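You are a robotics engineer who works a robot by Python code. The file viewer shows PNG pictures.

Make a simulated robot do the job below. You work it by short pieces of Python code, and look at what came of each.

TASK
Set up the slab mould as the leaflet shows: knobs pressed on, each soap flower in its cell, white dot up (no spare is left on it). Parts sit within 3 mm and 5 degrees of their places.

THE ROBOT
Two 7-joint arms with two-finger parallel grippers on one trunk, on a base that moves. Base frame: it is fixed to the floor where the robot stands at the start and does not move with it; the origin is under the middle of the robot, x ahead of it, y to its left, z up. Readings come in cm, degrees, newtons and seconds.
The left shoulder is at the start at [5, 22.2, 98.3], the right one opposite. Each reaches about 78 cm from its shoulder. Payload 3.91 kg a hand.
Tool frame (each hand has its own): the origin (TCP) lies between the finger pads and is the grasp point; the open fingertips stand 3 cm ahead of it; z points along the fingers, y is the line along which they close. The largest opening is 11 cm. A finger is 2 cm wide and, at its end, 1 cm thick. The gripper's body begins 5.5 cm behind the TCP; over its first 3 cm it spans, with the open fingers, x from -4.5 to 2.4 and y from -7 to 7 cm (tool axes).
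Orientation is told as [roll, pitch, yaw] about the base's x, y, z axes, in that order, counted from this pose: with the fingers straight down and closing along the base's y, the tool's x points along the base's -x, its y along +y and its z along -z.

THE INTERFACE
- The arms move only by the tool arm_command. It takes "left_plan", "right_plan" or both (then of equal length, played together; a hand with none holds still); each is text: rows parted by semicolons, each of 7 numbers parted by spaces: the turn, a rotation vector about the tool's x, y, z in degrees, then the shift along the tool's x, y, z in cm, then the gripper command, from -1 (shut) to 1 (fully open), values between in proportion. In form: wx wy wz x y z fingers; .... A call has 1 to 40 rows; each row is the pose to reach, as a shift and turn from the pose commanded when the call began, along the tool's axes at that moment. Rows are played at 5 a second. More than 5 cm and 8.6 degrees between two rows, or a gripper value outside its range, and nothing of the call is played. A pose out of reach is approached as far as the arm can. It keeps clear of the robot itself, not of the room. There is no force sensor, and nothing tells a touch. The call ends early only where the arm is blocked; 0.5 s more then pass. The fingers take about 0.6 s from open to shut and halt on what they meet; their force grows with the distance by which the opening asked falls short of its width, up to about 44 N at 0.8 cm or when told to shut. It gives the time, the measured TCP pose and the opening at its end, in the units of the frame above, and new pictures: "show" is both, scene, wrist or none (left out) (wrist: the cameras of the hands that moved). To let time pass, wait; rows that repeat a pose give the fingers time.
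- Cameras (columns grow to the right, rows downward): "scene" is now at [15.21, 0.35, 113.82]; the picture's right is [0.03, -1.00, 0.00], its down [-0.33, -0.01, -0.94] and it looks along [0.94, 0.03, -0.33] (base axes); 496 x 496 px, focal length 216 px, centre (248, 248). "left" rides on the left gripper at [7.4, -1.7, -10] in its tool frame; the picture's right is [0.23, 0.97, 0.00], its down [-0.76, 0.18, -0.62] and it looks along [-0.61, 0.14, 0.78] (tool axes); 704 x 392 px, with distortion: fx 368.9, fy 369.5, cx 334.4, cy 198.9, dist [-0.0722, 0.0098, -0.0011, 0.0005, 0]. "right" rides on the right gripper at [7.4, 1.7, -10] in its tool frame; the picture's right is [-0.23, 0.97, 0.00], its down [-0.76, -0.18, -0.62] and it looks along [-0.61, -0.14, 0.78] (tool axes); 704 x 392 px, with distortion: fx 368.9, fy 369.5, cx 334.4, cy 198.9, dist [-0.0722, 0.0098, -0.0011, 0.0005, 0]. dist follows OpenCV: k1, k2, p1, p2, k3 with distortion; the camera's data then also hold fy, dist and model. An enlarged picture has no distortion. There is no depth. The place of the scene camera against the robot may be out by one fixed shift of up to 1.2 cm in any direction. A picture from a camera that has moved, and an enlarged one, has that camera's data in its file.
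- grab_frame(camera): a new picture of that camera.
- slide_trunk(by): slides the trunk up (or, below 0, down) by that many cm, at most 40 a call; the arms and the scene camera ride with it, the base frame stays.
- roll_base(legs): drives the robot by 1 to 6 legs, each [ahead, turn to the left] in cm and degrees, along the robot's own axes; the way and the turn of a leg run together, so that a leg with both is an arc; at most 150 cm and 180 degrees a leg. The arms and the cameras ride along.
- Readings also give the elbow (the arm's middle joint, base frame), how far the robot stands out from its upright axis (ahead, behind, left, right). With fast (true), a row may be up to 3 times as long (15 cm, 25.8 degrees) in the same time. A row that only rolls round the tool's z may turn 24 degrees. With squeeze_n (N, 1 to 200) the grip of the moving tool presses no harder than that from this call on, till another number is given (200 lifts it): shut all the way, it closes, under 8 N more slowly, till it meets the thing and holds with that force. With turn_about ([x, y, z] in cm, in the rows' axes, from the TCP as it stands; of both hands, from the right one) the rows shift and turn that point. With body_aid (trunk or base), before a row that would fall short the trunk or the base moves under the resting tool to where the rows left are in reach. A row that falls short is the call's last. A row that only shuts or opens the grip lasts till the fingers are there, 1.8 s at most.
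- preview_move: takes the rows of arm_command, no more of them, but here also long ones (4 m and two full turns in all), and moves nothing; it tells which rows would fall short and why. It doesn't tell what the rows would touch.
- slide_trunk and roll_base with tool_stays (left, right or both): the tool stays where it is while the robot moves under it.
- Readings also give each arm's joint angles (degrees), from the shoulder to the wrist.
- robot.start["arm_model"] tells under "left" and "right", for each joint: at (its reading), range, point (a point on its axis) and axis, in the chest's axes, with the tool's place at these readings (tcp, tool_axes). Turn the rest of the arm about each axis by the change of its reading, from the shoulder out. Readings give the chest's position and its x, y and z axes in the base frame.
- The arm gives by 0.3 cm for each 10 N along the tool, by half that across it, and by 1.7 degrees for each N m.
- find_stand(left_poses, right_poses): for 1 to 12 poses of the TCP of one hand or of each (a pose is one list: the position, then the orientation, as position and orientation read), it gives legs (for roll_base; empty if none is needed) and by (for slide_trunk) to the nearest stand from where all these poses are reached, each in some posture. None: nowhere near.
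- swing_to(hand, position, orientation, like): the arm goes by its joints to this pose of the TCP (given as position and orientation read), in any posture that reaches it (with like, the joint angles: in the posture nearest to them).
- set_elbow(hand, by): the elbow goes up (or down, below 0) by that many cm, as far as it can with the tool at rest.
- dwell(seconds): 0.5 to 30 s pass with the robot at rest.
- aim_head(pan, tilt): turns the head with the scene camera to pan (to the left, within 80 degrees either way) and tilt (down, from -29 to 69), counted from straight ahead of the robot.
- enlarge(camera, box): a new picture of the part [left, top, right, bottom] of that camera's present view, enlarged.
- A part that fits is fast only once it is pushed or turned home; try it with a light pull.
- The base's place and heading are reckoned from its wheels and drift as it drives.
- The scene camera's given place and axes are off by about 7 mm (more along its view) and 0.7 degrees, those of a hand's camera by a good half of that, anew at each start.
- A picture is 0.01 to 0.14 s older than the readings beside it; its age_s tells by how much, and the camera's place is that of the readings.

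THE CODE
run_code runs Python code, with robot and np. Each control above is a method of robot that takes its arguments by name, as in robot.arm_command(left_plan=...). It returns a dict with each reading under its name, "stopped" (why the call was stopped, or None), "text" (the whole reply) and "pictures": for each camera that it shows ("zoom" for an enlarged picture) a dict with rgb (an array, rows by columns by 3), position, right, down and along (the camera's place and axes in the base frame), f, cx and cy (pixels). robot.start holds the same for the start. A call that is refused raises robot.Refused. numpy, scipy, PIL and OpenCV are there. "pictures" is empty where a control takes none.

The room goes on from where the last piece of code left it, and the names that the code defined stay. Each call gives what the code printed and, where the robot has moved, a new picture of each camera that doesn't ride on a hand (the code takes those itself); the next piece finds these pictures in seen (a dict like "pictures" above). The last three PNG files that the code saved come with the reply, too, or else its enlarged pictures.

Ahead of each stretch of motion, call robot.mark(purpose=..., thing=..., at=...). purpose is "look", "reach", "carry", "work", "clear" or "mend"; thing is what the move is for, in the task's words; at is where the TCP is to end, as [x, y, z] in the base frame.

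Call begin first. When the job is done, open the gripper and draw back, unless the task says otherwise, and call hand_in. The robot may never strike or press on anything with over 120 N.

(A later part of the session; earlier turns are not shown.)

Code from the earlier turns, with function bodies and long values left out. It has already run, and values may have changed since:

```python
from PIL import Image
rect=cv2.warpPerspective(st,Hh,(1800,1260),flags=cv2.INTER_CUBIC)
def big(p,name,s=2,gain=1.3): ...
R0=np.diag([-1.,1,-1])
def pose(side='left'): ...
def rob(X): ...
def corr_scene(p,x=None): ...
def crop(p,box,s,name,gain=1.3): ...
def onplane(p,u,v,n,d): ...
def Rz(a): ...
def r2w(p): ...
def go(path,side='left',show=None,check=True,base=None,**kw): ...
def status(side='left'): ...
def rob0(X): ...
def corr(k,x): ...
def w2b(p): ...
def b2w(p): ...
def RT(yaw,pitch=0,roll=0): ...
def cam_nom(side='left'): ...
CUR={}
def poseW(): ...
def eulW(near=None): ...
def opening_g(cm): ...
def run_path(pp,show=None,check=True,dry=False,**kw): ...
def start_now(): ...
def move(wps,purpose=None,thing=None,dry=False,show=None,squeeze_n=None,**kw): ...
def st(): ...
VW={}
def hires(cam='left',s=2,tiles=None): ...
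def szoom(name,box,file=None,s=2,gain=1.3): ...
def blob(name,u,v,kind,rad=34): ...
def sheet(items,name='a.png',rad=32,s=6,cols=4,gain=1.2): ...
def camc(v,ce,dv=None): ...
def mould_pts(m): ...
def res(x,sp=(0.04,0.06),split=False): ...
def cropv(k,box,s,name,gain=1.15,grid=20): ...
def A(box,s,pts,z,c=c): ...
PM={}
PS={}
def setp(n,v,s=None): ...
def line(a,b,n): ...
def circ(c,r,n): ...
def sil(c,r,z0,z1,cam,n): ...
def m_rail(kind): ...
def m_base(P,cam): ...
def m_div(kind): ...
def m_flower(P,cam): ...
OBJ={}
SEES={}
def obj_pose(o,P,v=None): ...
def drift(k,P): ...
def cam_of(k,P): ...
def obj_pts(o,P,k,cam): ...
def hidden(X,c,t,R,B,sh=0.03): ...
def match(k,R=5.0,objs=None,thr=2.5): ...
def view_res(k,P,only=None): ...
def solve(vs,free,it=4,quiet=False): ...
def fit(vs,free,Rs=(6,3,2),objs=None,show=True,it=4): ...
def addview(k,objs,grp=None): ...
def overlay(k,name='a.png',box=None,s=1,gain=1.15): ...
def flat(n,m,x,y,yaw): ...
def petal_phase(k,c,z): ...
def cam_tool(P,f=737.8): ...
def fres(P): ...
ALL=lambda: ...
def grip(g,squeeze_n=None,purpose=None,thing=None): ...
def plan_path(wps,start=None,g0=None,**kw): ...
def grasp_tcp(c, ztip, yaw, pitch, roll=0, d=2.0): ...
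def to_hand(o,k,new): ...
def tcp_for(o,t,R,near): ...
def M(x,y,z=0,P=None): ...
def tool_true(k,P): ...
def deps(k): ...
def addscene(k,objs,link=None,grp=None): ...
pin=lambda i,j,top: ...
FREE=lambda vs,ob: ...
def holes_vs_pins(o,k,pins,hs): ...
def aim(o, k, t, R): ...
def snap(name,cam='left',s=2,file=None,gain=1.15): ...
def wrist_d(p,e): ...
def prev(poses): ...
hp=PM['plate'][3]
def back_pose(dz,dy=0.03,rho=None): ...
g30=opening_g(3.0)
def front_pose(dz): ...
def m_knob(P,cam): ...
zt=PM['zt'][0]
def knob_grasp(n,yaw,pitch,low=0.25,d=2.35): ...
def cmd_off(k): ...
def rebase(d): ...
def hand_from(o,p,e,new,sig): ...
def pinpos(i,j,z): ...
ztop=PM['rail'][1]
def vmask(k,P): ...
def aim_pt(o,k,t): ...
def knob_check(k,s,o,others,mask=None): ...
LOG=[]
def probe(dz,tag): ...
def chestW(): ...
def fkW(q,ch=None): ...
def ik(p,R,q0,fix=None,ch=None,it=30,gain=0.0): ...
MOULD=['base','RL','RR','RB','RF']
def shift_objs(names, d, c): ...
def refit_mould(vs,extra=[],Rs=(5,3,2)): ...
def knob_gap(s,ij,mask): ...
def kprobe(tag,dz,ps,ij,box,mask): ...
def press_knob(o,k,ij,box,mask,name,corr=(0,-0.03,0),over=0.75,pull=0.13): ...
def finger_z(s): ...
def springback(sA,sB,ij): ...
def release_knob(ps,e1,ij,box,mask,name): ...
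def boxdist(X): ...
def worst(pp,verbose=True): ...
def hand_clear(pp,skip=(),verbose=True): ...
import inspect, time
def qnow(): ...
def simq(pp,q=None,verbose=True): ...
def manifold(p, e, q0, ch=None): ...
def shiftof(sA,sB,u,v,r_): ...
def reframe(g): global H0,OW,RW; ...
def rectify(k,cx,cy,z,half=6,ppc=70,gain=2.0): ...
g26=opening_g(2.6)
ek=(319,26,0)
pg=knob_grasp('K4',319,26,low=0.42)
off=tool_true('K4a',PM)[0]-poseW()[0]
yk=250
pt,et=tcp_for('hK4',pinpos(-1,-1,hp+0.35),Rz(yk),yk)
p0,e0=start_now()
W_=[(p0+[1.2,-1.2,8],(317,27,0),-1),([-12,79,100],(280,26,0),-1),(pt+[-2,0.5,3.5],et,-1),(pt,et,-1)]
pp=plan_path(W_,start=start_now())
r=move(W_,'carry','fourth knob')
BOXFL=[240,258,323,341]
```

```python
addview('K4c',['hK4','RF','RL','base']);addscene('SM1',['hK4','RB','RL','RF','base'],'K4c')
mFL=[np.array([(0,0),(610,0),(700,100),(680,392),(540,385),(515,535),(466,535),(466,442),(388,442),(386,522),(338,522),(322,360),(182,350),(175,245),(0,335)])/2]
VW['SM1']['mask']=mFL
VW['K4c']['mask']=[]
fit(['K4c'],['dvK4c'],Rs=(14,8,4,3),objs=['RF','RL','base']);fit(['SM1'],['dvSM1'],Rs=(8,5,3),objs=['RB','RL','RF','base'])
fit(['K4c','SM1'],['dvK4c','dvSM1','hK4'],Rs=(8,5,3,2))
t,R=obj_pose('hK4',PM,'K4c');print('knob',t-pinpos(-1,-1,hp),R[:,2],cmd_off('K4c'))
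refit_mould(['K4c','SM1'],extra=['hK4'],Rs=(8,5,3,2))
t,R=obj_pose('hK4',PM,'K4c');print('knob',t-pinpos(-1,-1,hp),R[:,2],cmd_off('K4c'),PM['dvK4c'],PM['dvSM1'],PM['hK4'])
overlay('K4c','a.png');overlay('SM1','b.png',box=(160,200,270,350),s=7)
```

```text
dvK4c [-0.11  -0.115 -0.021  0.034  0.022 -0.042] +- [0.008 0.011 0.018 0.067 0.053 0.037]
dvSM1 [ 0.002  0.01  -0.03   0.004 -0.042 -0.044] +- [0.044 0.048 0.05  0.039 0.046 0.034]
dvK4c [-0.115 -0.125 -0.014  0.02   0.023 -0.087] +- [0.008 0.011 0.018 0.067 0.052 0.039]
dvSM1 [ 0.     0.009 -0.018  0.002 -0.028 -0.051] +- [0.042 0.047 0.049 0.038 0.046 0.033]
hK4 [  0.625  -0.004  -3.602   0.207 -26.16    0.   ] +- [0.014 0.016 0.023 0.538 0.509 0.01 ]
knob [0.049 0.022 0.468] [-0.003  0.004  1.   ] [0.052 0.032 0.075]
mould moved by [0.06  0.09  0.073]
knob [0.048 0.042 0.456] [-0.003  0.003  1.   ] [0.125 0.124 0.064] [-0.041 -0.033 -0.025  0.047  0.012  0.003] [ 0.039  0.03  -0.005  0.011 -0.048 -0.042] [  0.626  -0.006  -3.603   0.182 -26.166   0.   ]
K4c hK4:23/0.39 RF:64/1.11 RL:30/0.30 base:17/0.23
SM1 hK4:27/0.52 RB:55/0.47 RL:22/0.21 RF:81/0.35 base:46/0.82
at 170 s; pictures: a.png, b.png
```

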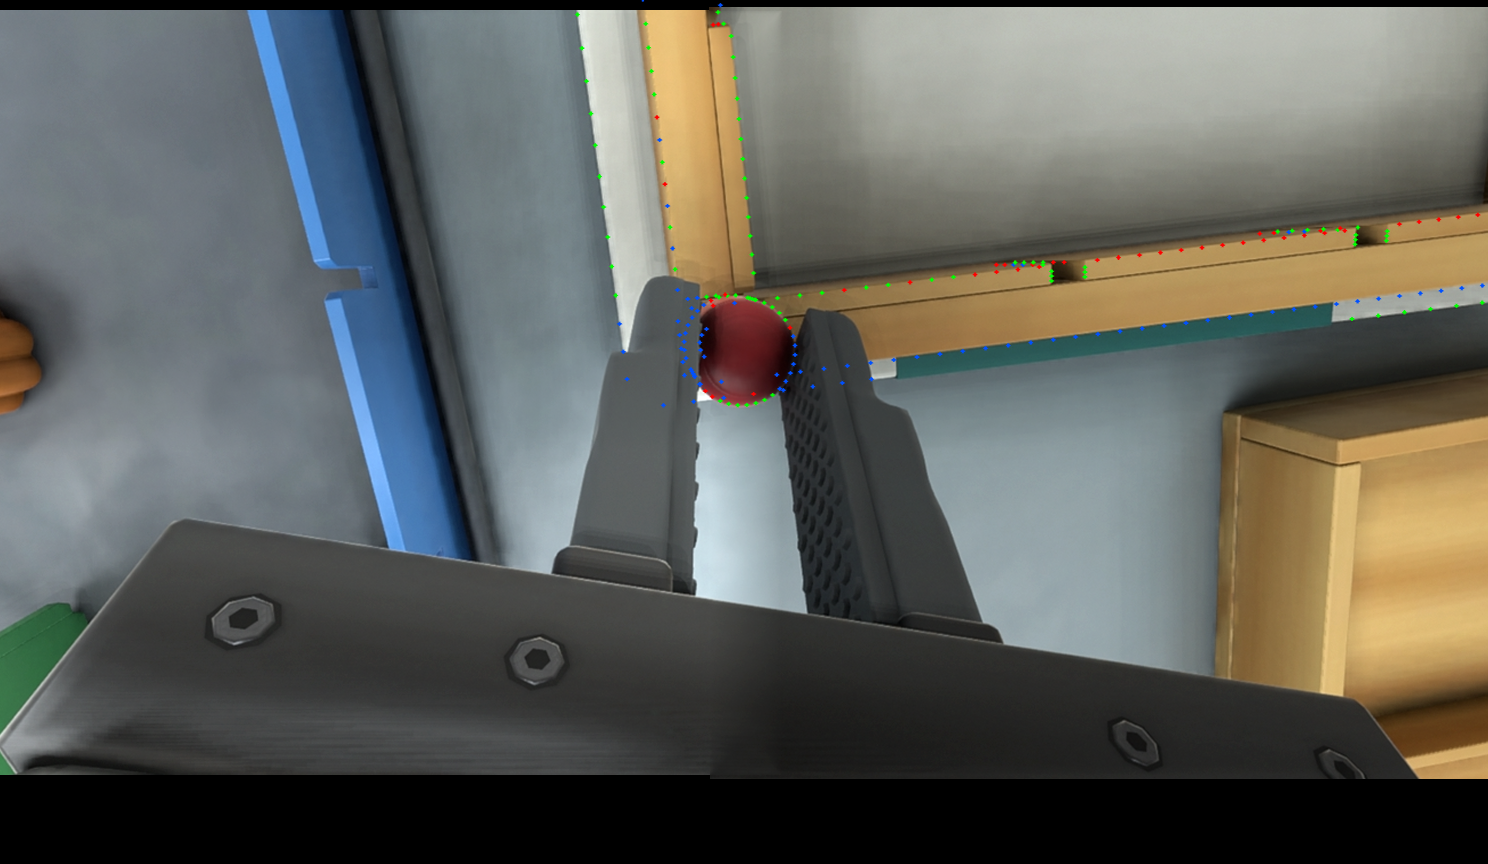

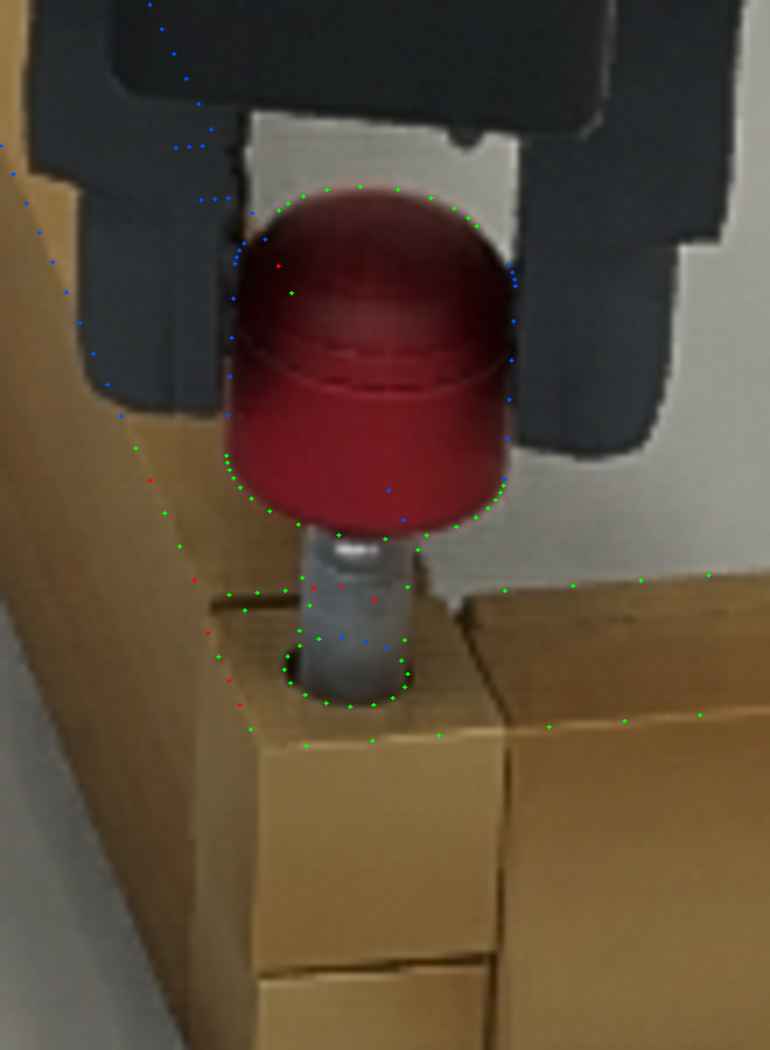

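```python
print(PS.get('RF'));o_=PM['RF'].copy()
fit(['K4c','SM1'],['RF','dvK4c','dvSM1','hK4'],Rs=(8,6,4,3,2));print(PM['RF']-o_)
t,R=obj_pose('hK4',PM,'K4c');print('knob',t-pinpos(-1,-1,hp),R[:,2],cmd_off('K4c'))
overlay('K4c','a.png',box=(560,150,1160,450),s=2)
```

```text
None
RF [17.976 70.165 -1.674] +- [0.02  0.01  0.073]
dvK4c [-0.048  0.021  0.008  0.004 -0.022 -0.029] +- [0.007 0.012 0.021 0.066 0.053 0.035]
dvSM1 [ 0.038  0.067  0.019  0.009 -0.04  -0.048] +- [0.043 0.048 0.049 0.039 0.046 0.033]
hK4 [  0.635   0.002  -3.623   0.18  -26.085   0.   ] +- [0.014 0.016 0.024 0.537 0.504 0.01 ]
[0.037 0.079 0.043]
knob [0.051 0.091 0.467] [-0.004  0.002  1.   ] [0.119 0.178 0.096]
K4c hK4:23/0.41 RF:95/0.37 RL:31/0.30 base:17/0.10
at 170 s; pictures: a.png
```

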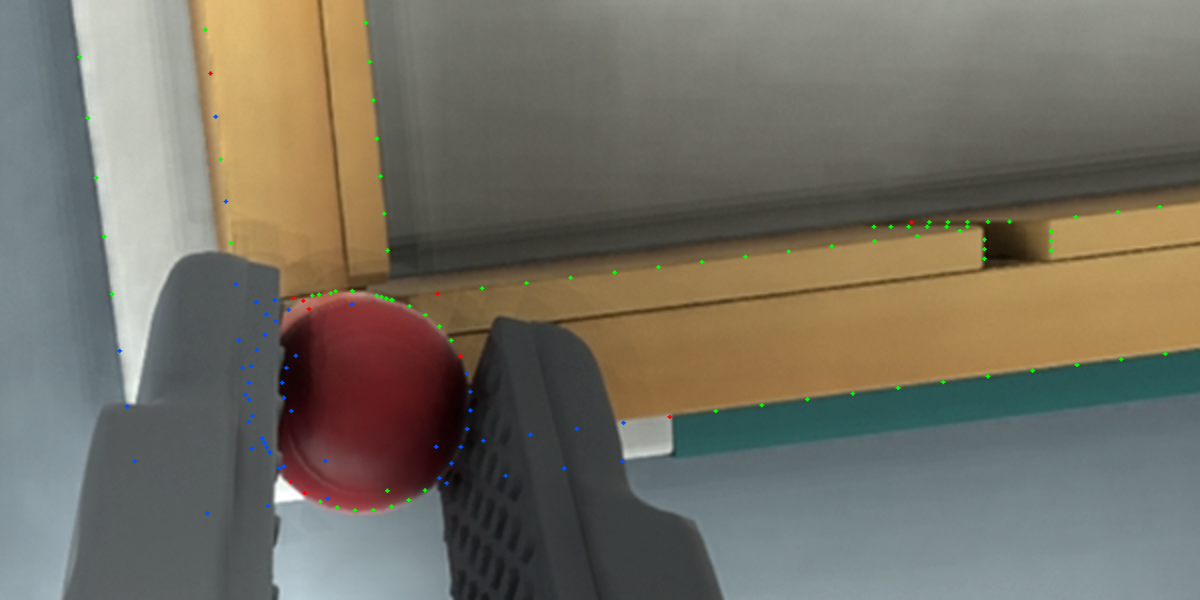

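```python
mFL2=[np.array([(0,0),(610,0),(700,100),(690,470),(560,465),(535,615),(466,615),(466,520),(388,520),(386,600),(322,600),(305,440),(175,430),(170,330),(0,420)])/2]
ps,e1=press_knob('hK4','K4c',(-1,-1),BOXFL,mFL2,'fourth knob',corr=(0,-0.01,0));st()
```

```text
pressed cmd -0.75 knob 0.11 diff 0.86 read z 0.17
pulled cmd 0.13 knob 0.1 diff -0.03 read z 0.19
t 173.2 TCP [ 5.121 69.505 95.9  ] ypr [249.89  26.5    0.  ] open 2.01 q [-46.0, 59.5, 64.8, 104.9, -128.8, 92.8, 52.1] elb [-24.157  53.243 104.47 ] chest [-19.837   4.548 114.29 ] base [26.77, -12.68, -79.1]
at 173 s; pictures: scene, a.png
```

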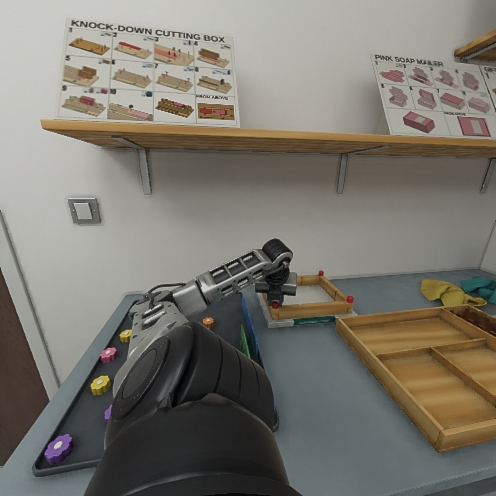

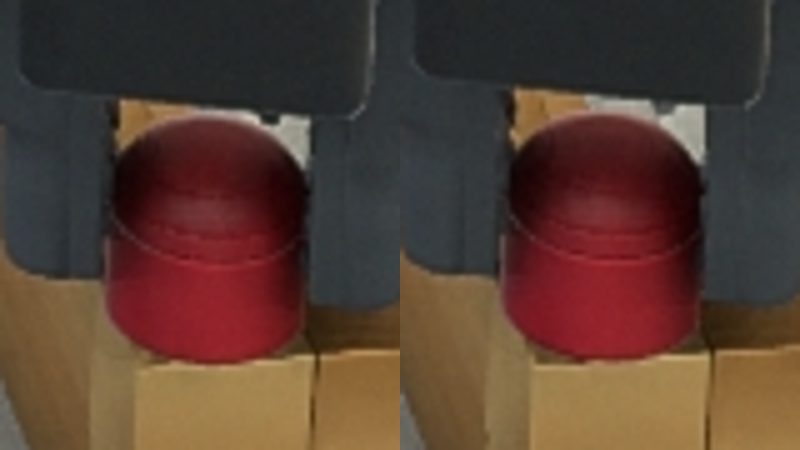

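```python
sA=f'P{len(LOG)-1}';grip(g30,purpose='clear',thing='fourth knob')
mFL3=[np.array([(0,0),(610,0),(700,100),(690,470),(575,465),(555,615),(476,615),(476,520),(378,520),(376,600),(302,600),(285,440),(175,430),(170,330),(0,420)])/2]
im=kprobe('free',0.13,ps,(-1,-1),BOXFL,mFL3);sB=f'P{len(LOG)-1}'
for u,v in((120,165),(310,175),(215,215),(215,335),(370,140)):print(u,v,shiftof(sA,sB,u,v,20)*62/VW[sA]['f'])
st();big(VW[sB],'a.png',2,1.3)
```

```text
free cmd 0.13 knob 0.11 diff -0.02 read z 0.3
120 165 [-0.12  -0.048]
310 175 [-0.048 -0.084]
215 215 [-0.108 -0.084]
215 335 [0.048 0.036]
370 140 [0.036 0.   ]
t 173.8 TCP [ 4.897 69.343 96.01 ] ypr [249.99  25.8    0.4 ] open 2.98 q [-45.9, 59.5, 65.0, 104.8, -128.3, 93.2, 51.9] elb [-24.157  53.243 104.47 ] chest [-19.81   4.36 114.61] base [26.76, -12.67, -79.1]
at 174 s; pictures: scene, a.png
```

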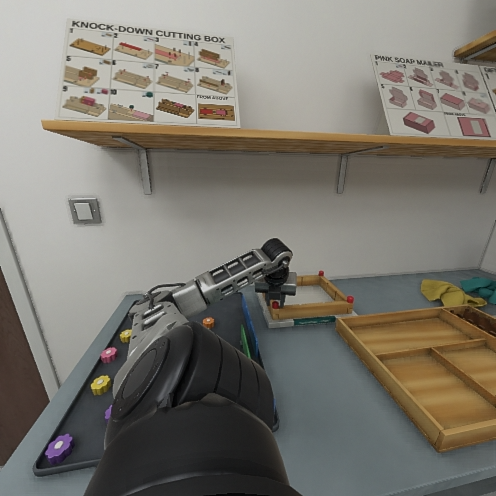

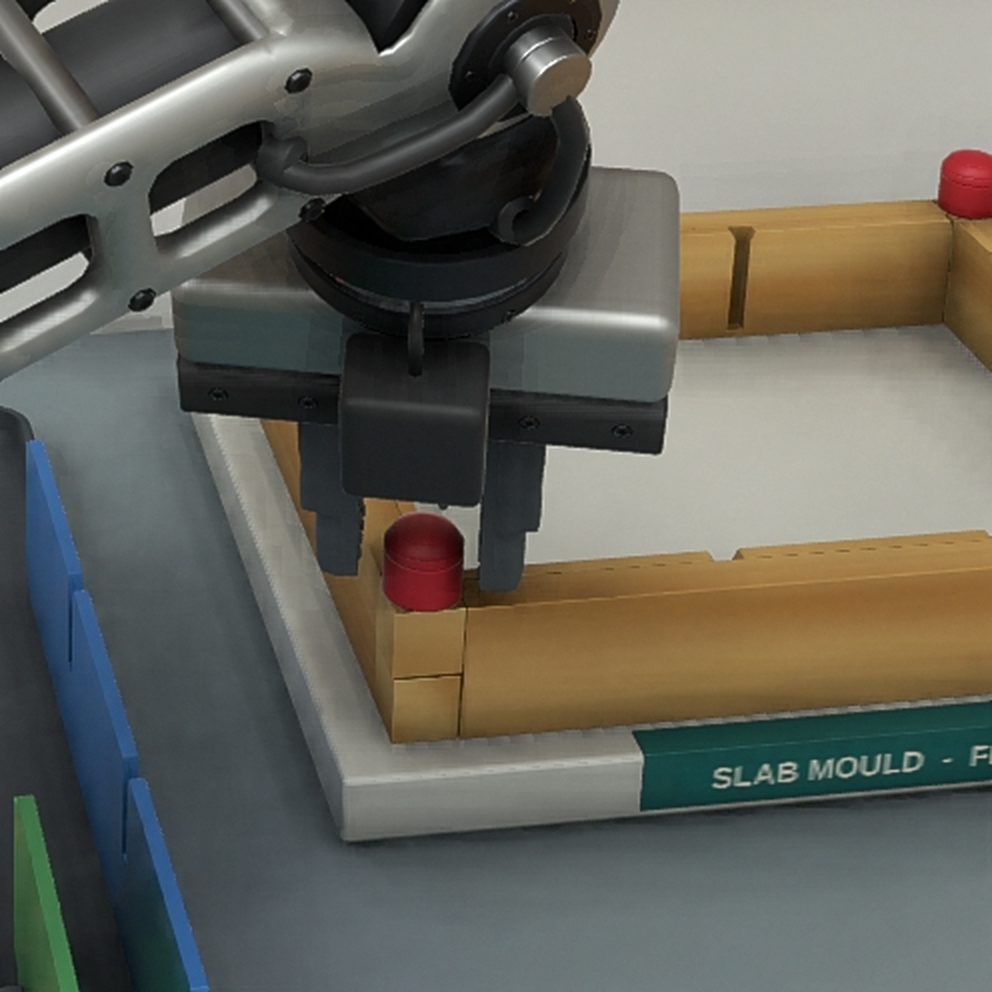

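```python
szoom('SN1',[250,240,360,350]);addscene('SN1',MOULD)
def zoommask(src,poly,dst):
    # carry a mask from one zoom of the same camera to another
    a,b=VW[src],VW[dst];out=[]
    for u,v in poly:
        d=a['along']+a['right']*(u-a['cx'])/a['f']+a['down']*(v-a['cy'])/a['f'];out.append((b['cx']+b['f']*(d@b['right'])/(d@b['along']),b['cy']+b['f']*(d@b['down'])/(d@b['along'])))
    return np.array(out)
VW['SN1']['mask']=[zoommask(sB,mFL3[0],'SN1'),VW['SL1']['mask'][0]]
def knob_heights(s,ijs):
    PM['dv'+s][:]=0;SEES[s]=list(MOULD);fit([s],['dv'+s],Rs=(8,5,3,2),show=False);ns=[]
    for ij in ijs:
        n='N%d%d'%ij;OBJ[n]=('K','free',None);setp(n,np.r_[pinpos(*ij,ztop),0,0,0],[.05,.02,.5,.01,.01,.01]);ns.append(n)
    SEES[s]=list(MOULD)+ns;fit([s],ns,Rs=(5,3,2),objs=ns,show=False)
    for n,ij in zip(ns,ijs):print(s,ij,PM[n][:3]-pinpos(*ij,ztop))
knob_heights('SN1',[(-1,-1),(1,-1),(1,1)]);knob_heights(sB,[(-1,-1)])
overlay('SN1','a.png',s=2)
for n in MOULD:print(n,PM[n])
```

```text
SN1 (-1, -1) [ 0.029 -0.     0.021]
SN1 (1, -1) [ 0.052 -0.005 -0.005]
SN1 (1, 1) [ 0.043 -0.003  0.007]
P20 (-1, -1) [ 0.009 -0.     0.057]
SN1 base:36/0.54 RL:13/0.62 RR:126/0.20 RB:61/0.30 RF:104/0.42 N-1-1:36/0.55 N1-1:44/0.52 N11:44/0.45
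base [18.339 80.449 -1.854]
RL [  5.789  80.851 -91.657]
RR [30.902 80.018 88.353]
RB [ 18.708  90.606 178.26 ]
RF [17.976 70.165 -1.674]
at 174 s; pictures: a.png
```

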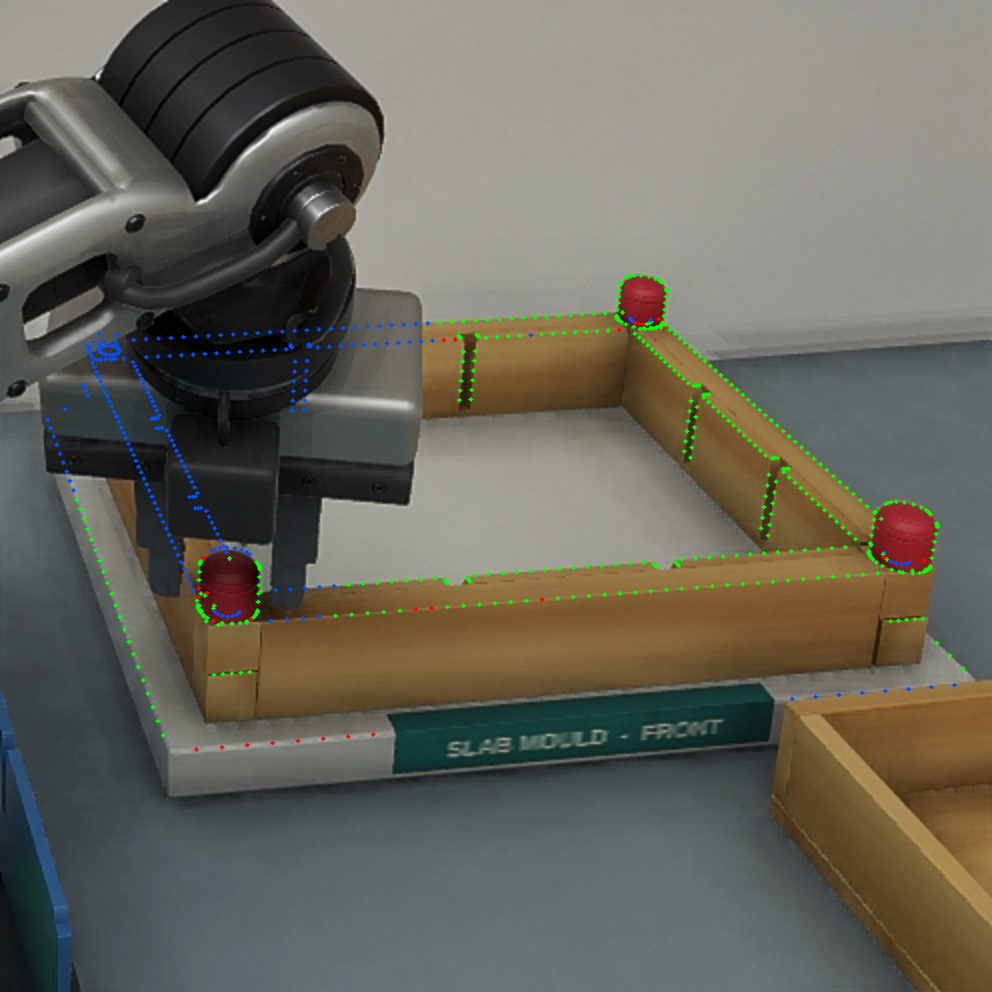

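```python
import os,glob
print(os.getcwd(),[(f,Image.open(f).size) for f in sorted(glob.glob('*.png'))])
print(rect.shape if 'rect' in globals() else None)
Image.fromarray(rect).save('a.png') if isinstance(rect,np.ndarray) else None
```

```text
/workdir/runs/start0 [('a.png', (992, 992)), ('b.png', (770, 1050)), ('c.png', (992, 992)), ('l.png', (704, 392)), ('leaf.png', (1488, 1488)), ('leaf_rect.png', (1800, 1260)), ('r.png', (704, 392))]
(1260, 1800, 3)
at 174 s; pictures: a.png
```

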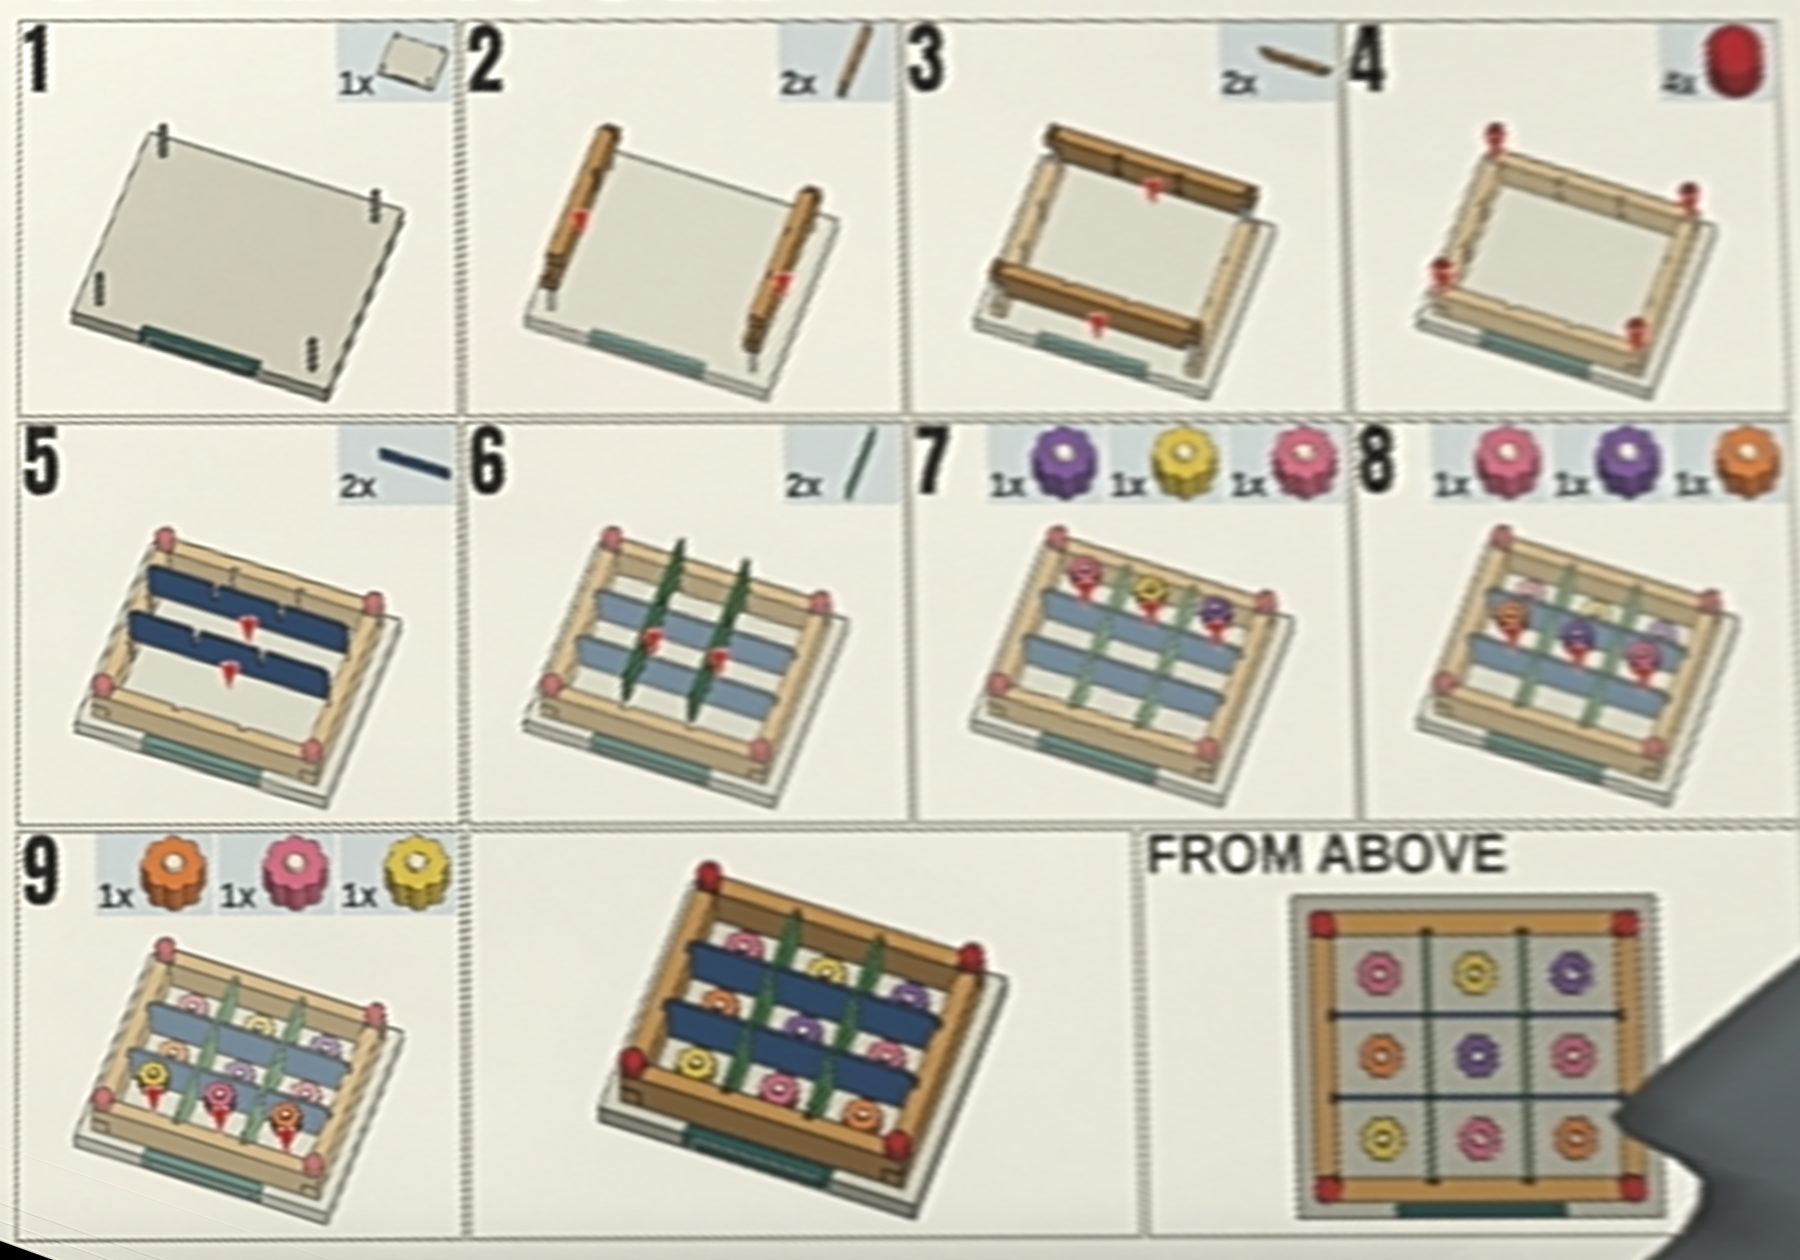

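```python
def blue_target(j):
    P=[]
    for n in('RL','RR'):
        x,y,a=PM[n];d=np.array([np.cos(np.radians(a)),np.sin(np.radians(a))]);d*=np.sign(d[1]);P.append(np.array([x,y])+j*PM['gro'][0]*d)
    d=P[1]-P[0];return np.r_[(P[0]+P[1])/2,PM['zb'][0]],np.degrees(np.arctan2(d[1],d[0])),np.linalg.norm(d)
def green_target(i):
    P=[]
    for n in('RF','RB'):
        x,y,a=PM[n];d=np.array([np.cos(np.radians(a)),np.sin(np.radians(a))]);d*=np.sign(d[0]);P.append(np.array([x,y])+i*PM['gro'][1]*d)
    d=P[1]-P[0];return np.r_[(P[0]+P[1])/2,PM['zb'][0]],np.degrees(np.arctan2(d[1],d[0])),np.linalg.norm(d)
print(blue_target(1),blue_target(-1),green_target(-1),green_target(1))
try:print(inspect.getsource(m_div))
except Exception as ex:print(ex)
g20=opening_g(2.0)
eB=(270+PM['B2'][2]+90,10,0);pgB=grasp_tcp(PM['B2'][:2],zt+5.22-2.9,eB[0],10,d=1.4);print(pgB,eB)
p0,e0=start_now()
W_=[(p0+[0,-0.5,4.2],(252,24,0),g30),(pgB+[0,0,6.0],eB,g20)]
pp=plan_path(W_,start=start_now());o=simq(pp+[(pgB,eB,0),(pgB+[0,0,5],eB,0),(pgB+[0,0,9.5],eB,0)]);worst(pp);hand_clear(pp)
print(move(W_+[(pgB,eB,g20),(pgB+[0,0,9.5],eB,g20)],dry=True))
Image.fromarray(np.hstack([VW[k]['rgb'] for k in('SD1','SF1','SC1')])).save('a.png')
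```

```text
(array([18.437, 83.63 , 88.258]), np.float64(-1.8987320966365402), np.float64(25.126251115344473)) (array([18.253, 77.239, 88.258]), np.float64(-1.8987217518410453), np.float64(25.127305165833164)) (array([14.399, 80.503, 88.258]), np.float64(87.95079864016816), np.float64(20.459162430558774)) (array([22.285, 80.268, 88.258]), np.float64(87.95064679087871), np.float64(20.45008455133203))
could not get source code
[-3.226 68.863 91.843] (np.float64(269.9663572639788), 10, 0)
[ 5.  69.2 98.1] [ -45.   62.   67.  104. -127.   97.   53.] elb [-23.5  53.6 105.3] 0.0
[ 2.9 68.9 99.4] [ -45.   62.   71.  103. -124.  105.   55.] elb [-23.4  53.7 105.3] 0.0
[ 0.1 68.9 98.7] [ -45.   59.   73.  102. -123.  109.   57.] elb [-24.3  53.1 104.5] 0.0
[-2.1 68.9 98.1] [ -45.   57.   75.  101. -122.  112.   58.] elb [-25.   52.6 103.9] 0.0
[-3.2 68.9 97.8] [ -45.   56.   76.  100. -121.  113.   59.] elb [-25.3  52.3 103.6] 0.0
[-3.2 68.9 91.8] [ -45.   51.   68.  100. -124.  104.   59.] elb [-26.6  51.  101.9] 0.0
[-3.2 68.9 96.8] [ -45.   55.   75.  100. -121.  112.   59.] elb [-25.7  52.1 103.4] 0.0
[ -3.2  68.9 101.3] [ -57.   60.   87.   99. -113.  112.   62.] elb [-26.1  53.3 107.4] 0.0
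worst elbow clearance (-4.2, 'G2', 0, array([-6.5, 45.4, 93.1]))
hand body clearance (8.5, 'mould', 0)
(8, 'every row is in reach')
at 174 s; pictures: scene, a.png
```

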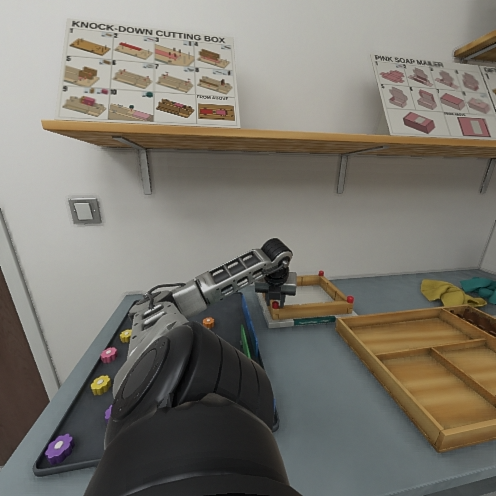

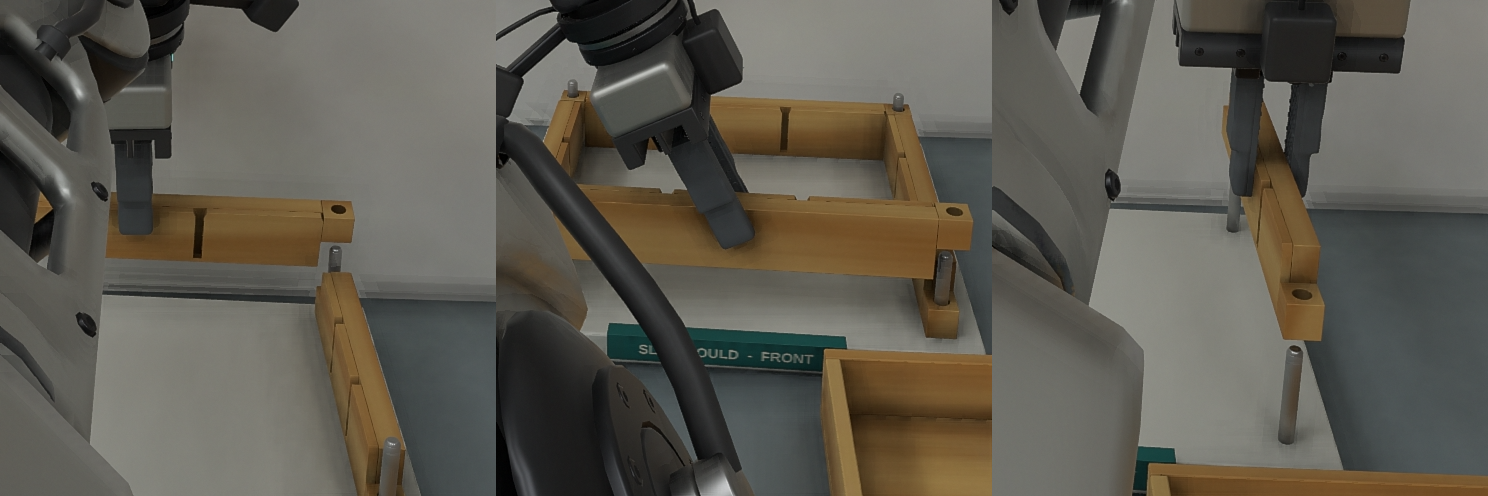

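```python
r=move(W_,'reach','first blue divider');print(r['stopped']);st()
snap('B2a');addview('B2a',['B2','G2','orange2','RL','RF','base'])
fit(['B2a'],['dvB2a'],Rs=(10,6,3,2),objs=['B2','G2','orange2']);print(cmd_off('B2a'));overlay('B2a','a.png')
szoom('SO1',[200,270,300,370],'b.png')
```

```text
None
t 175.4 TCP [-3.188 68.799 98.15 ] ypr [269.79   9.9    0.  ] open 1.97 q [-45.7, 56.4, 78.0, 100.0, -120.1, 114.0, 59.1] elb [-25.299  52.295 103.34 ] chest [-19.905   4.398 114.1  ] base [26.77, -12.68, -79.1]
dvB2a [-0.046 -0.011  0.058 -0.004  0.039  0.029] +- [0.01  0.011 0.022 0.067 0.066 0.042]
[-0.017 -0.165  0.111]
B2a B2:45/0.19 orange2:23/0.30
at 175 s; pictures: scene, a.png, b.png
```

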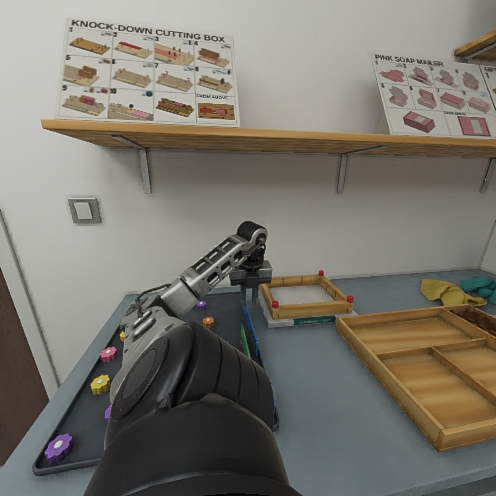

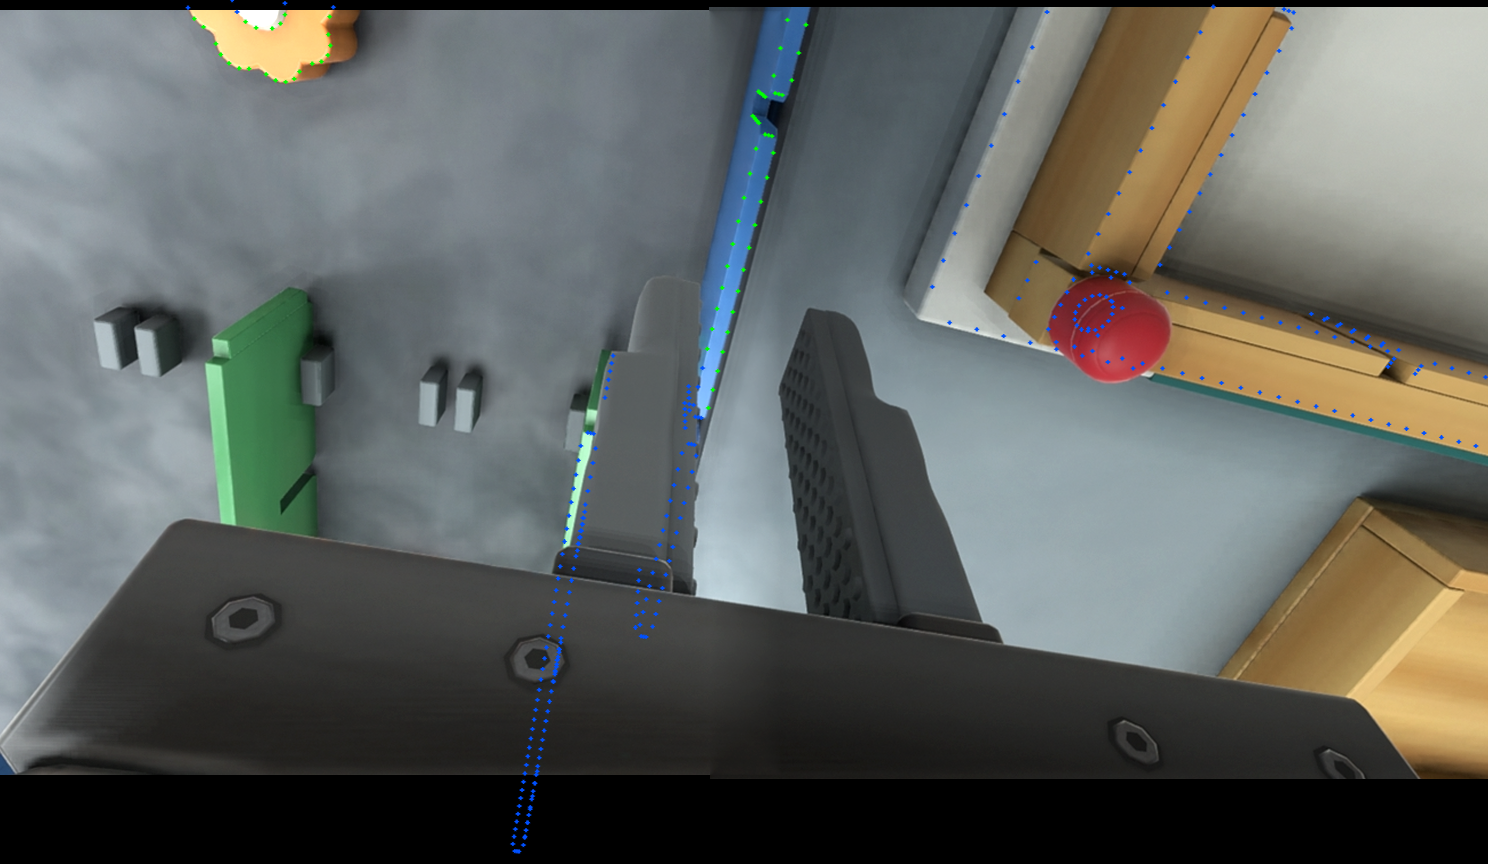

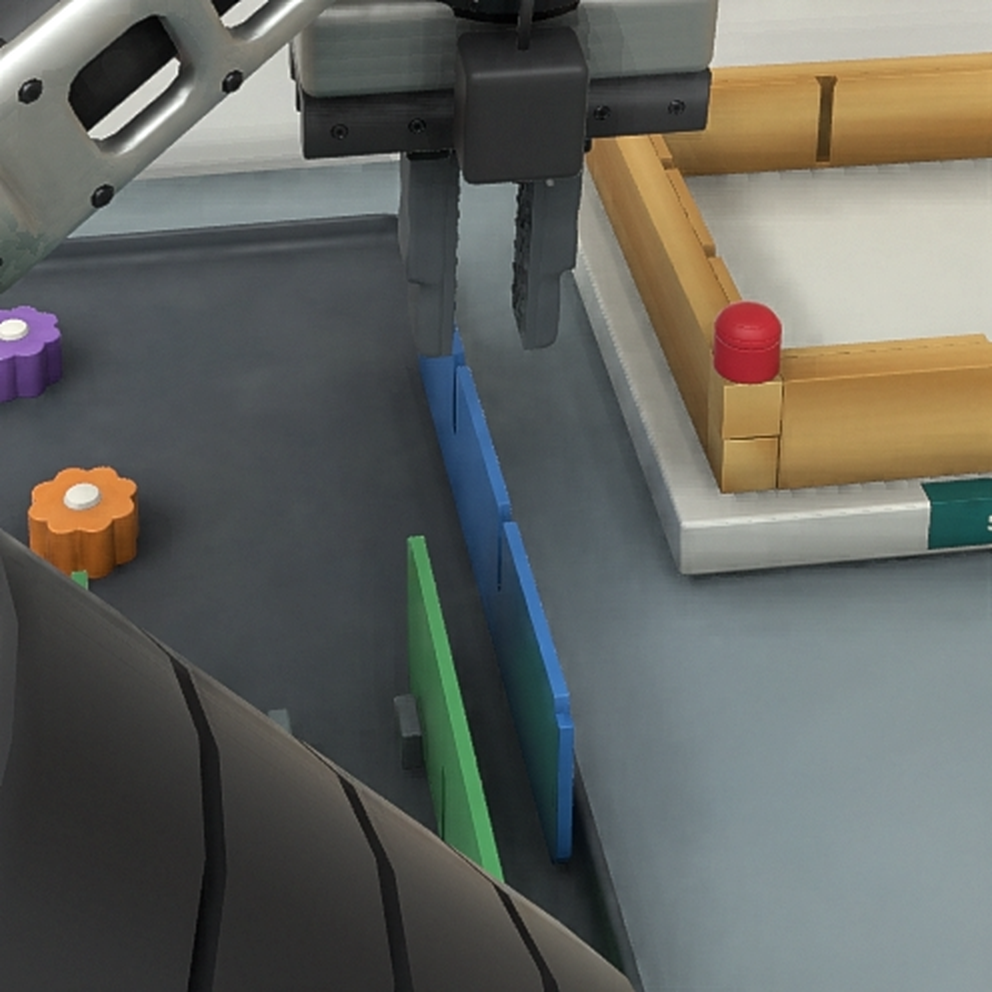

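```python
r=move([(pgB+[0.01,0.14,-0.05],eB,g20)],'reach','first blue divider');st()
snap('B2b');addview('B2b',['B2','G1']);fit(['B2b'],['dvB2b'],Rs=(8,5,3,2));print(cmd_off('B2b'));overlay('B2b','a.png')
t,R=obj_pose('B2',PM);tp,tR=tool_true('B2b',PM);print('divider in tool',(tR@R0).T@(t+[0,0,4]-tp))
```

```text
t 176.5 TCP [-3.259 69.127 91.94 ] ypr [269.79  10.     0.  ] open 1.97 q [-45.5, 51.9, 69.3, 99.3, -123.0, 104.5, 59.0] elb [-26.706  51.234 101.99 ] chest [-19.905   4.398 114.1  ] base [26.77, -12.68, -79.1]
dvB2b [-0.103 -0.064  0.022 -0.008 -0.007  0.011] +- [0.004 0.008 0.016 0.067 0.068 0.037]
[-0.005  0.053  0.048]
B2b B2:35/0.37 G1:10/0.10
divider in tool [ 0.17  -0.006 -1.262]
at 176 s; pictures: scene, a.png
```

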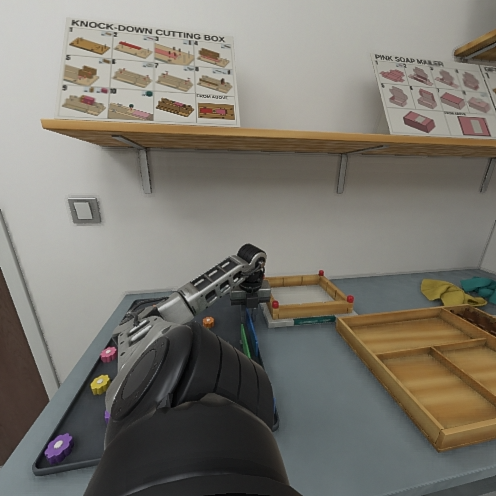

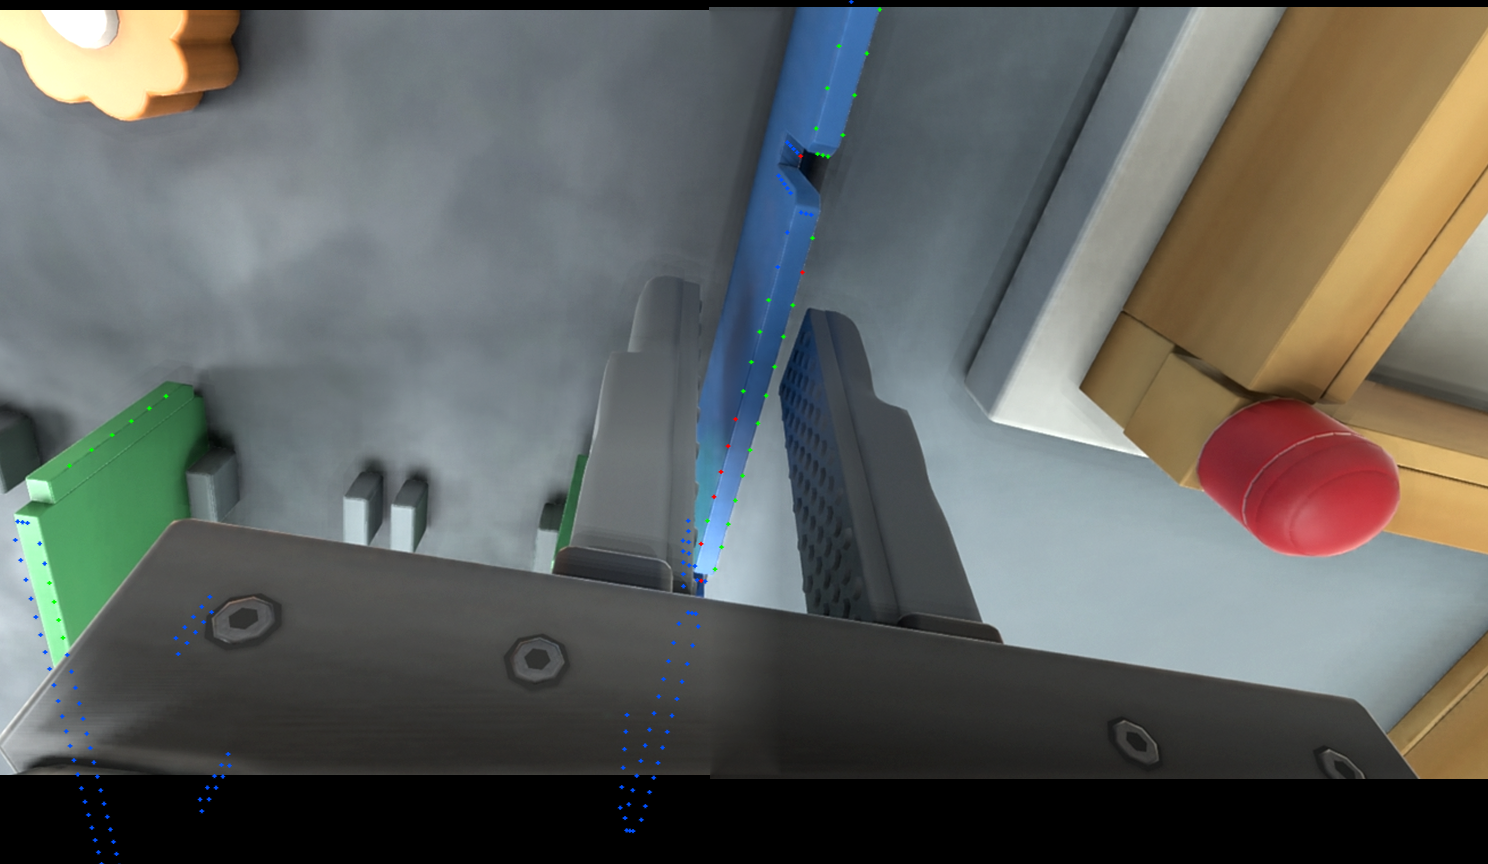

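```python
SEES['B2b']=['B2','G1','orange2'];PM['dvB2b'][:]=[-0.08,-0.15,0.0,0,0,0]
fit(['B2b'],['dvB2b'],Rs=(10,8,5,3,2));print(cmd_off('B2b'))
t,R=obj_pose('B2',PM);tp,tR=tool_true('B2b',PM);print('divider in tool',(tR@R0).T@(t+[0,0,4]-tp))
overlay('B2b','a.png',box=(620,60,920,620),s=2);overlay('B2b','b.png',box=(0,0,320,680),s=2)
print(PM['div'],PM['cham'],PM['dl'])
```

```text
dvB2b [-0.121 -0.175  0.084 -0.014  0.008 -0.031] +- [0.004 0.007 0.013 0.046 0.061 0.03 ]
[-0.023 -0.058  0.11 ]
divider in tool [ 0.071  0.012 -1.342]
B2b B2:49/0.51 G1:16/0.13 orange2:24/0.35
B2b B2:49/0.51 G1:16/0.13 orange2:24/0.35
[0.393 5.218 0.273] [0.147 0.143 0.003] [11.4    9.279  0.613]
at 176 s; pictures: a.png, b.png
```

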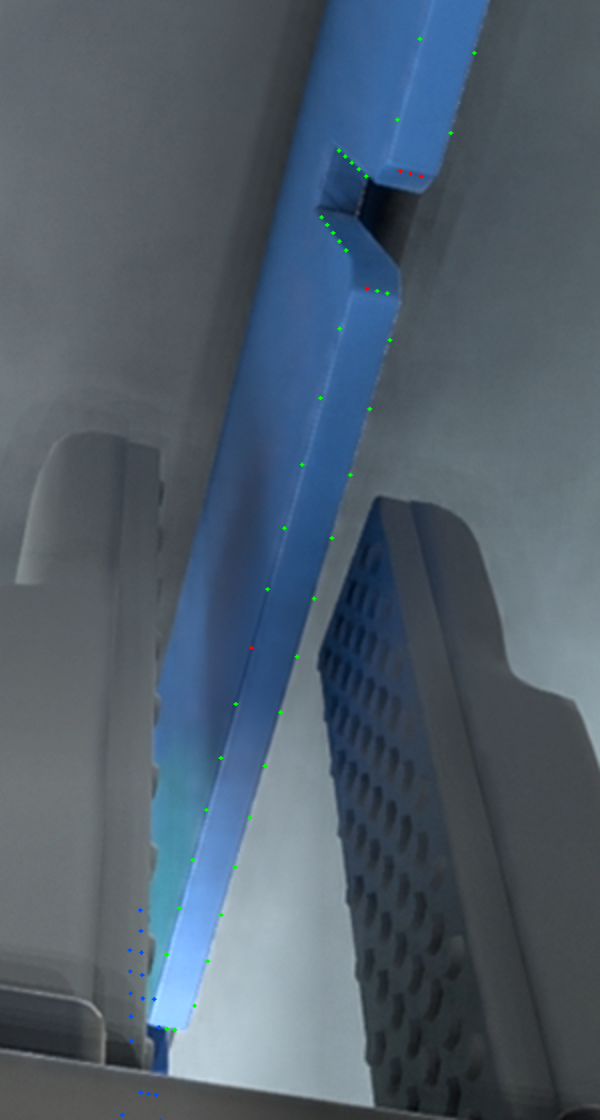

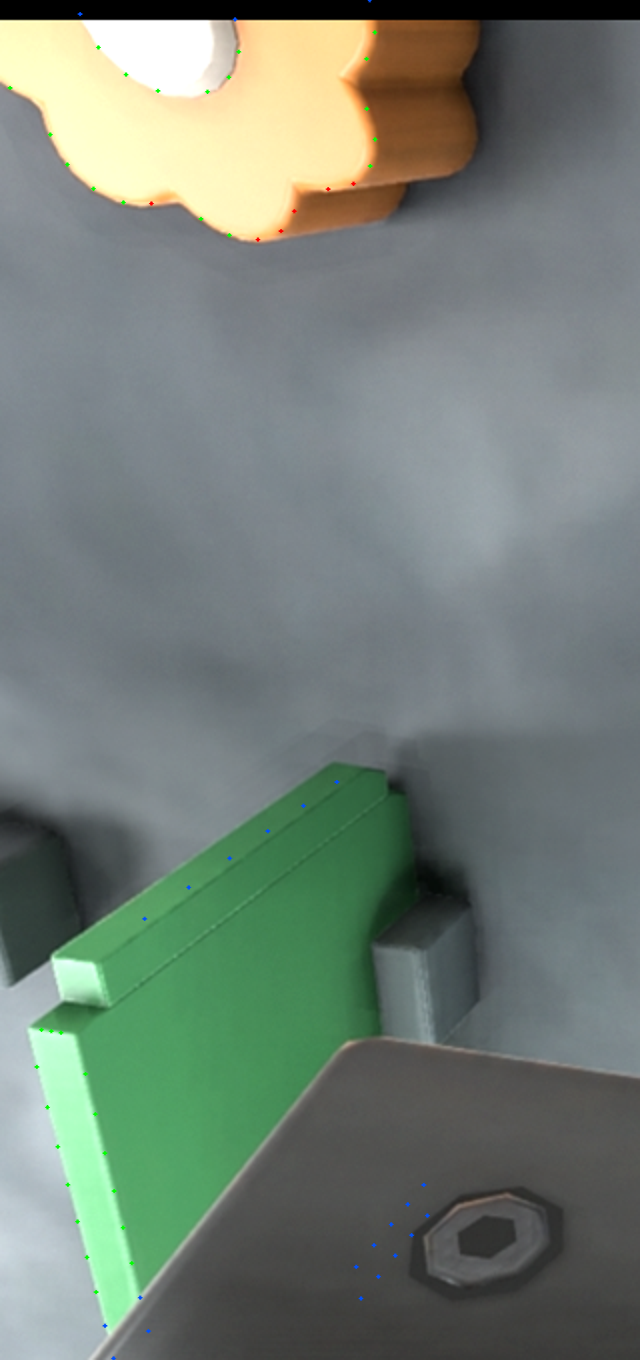

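```python
r=grip(-1,squeeze_n=200);st()
to_hand('B2','B2b','hB2')
snap('B2c');addview('B2c',['hB2','G1','orange2']);PM['dvB2c'][:]=0
p0,e0=start_now()
r=move([(p0+[0,0,9.6],e0,-1)],'carry','first blue divider');st()
snap('B2d');addview('B2d',['hB2','RL','RF','base']);szoom('SO2',[200,255,300,355]);addscene('SO2',['hB2','RL','RF','RB','base','G2','orange2'],'B2d')
overlay('B2d','a.png');overlay('SO2','b.png',s=2)
```

```text
t 177.0 TCP [-3.329 69.079 91.92 ] ypr [269.79  10.     0.  ] open 0.33 q [-45.4, 51.9, 69.4, 99.3, -123.0, 104.6, 59.0] elb [-26.706  51.234 101.99 ] chest [-19.905   4.398 114.1  ] base [26.77, -12.68, -79.1]
hB2 [ 0.761  0.    -5.283 -0.065 -9.922  0.252]
t 178.2 TCP [ -3.251  69.004 101.55 ] ypr [269.79  10.     0.  ] open 0.33 q [-53.2, 60.1, 85.6, 98.6, -115.1, 115.3, 60.4] elb [-25.434  53.266 106.07 ] chest [-19.749   4.471 114.37 ] base [26.77, -12.68, -79.1]
B2d 
SO2
at 178 s; pictures: scene, a.png, b.png
```

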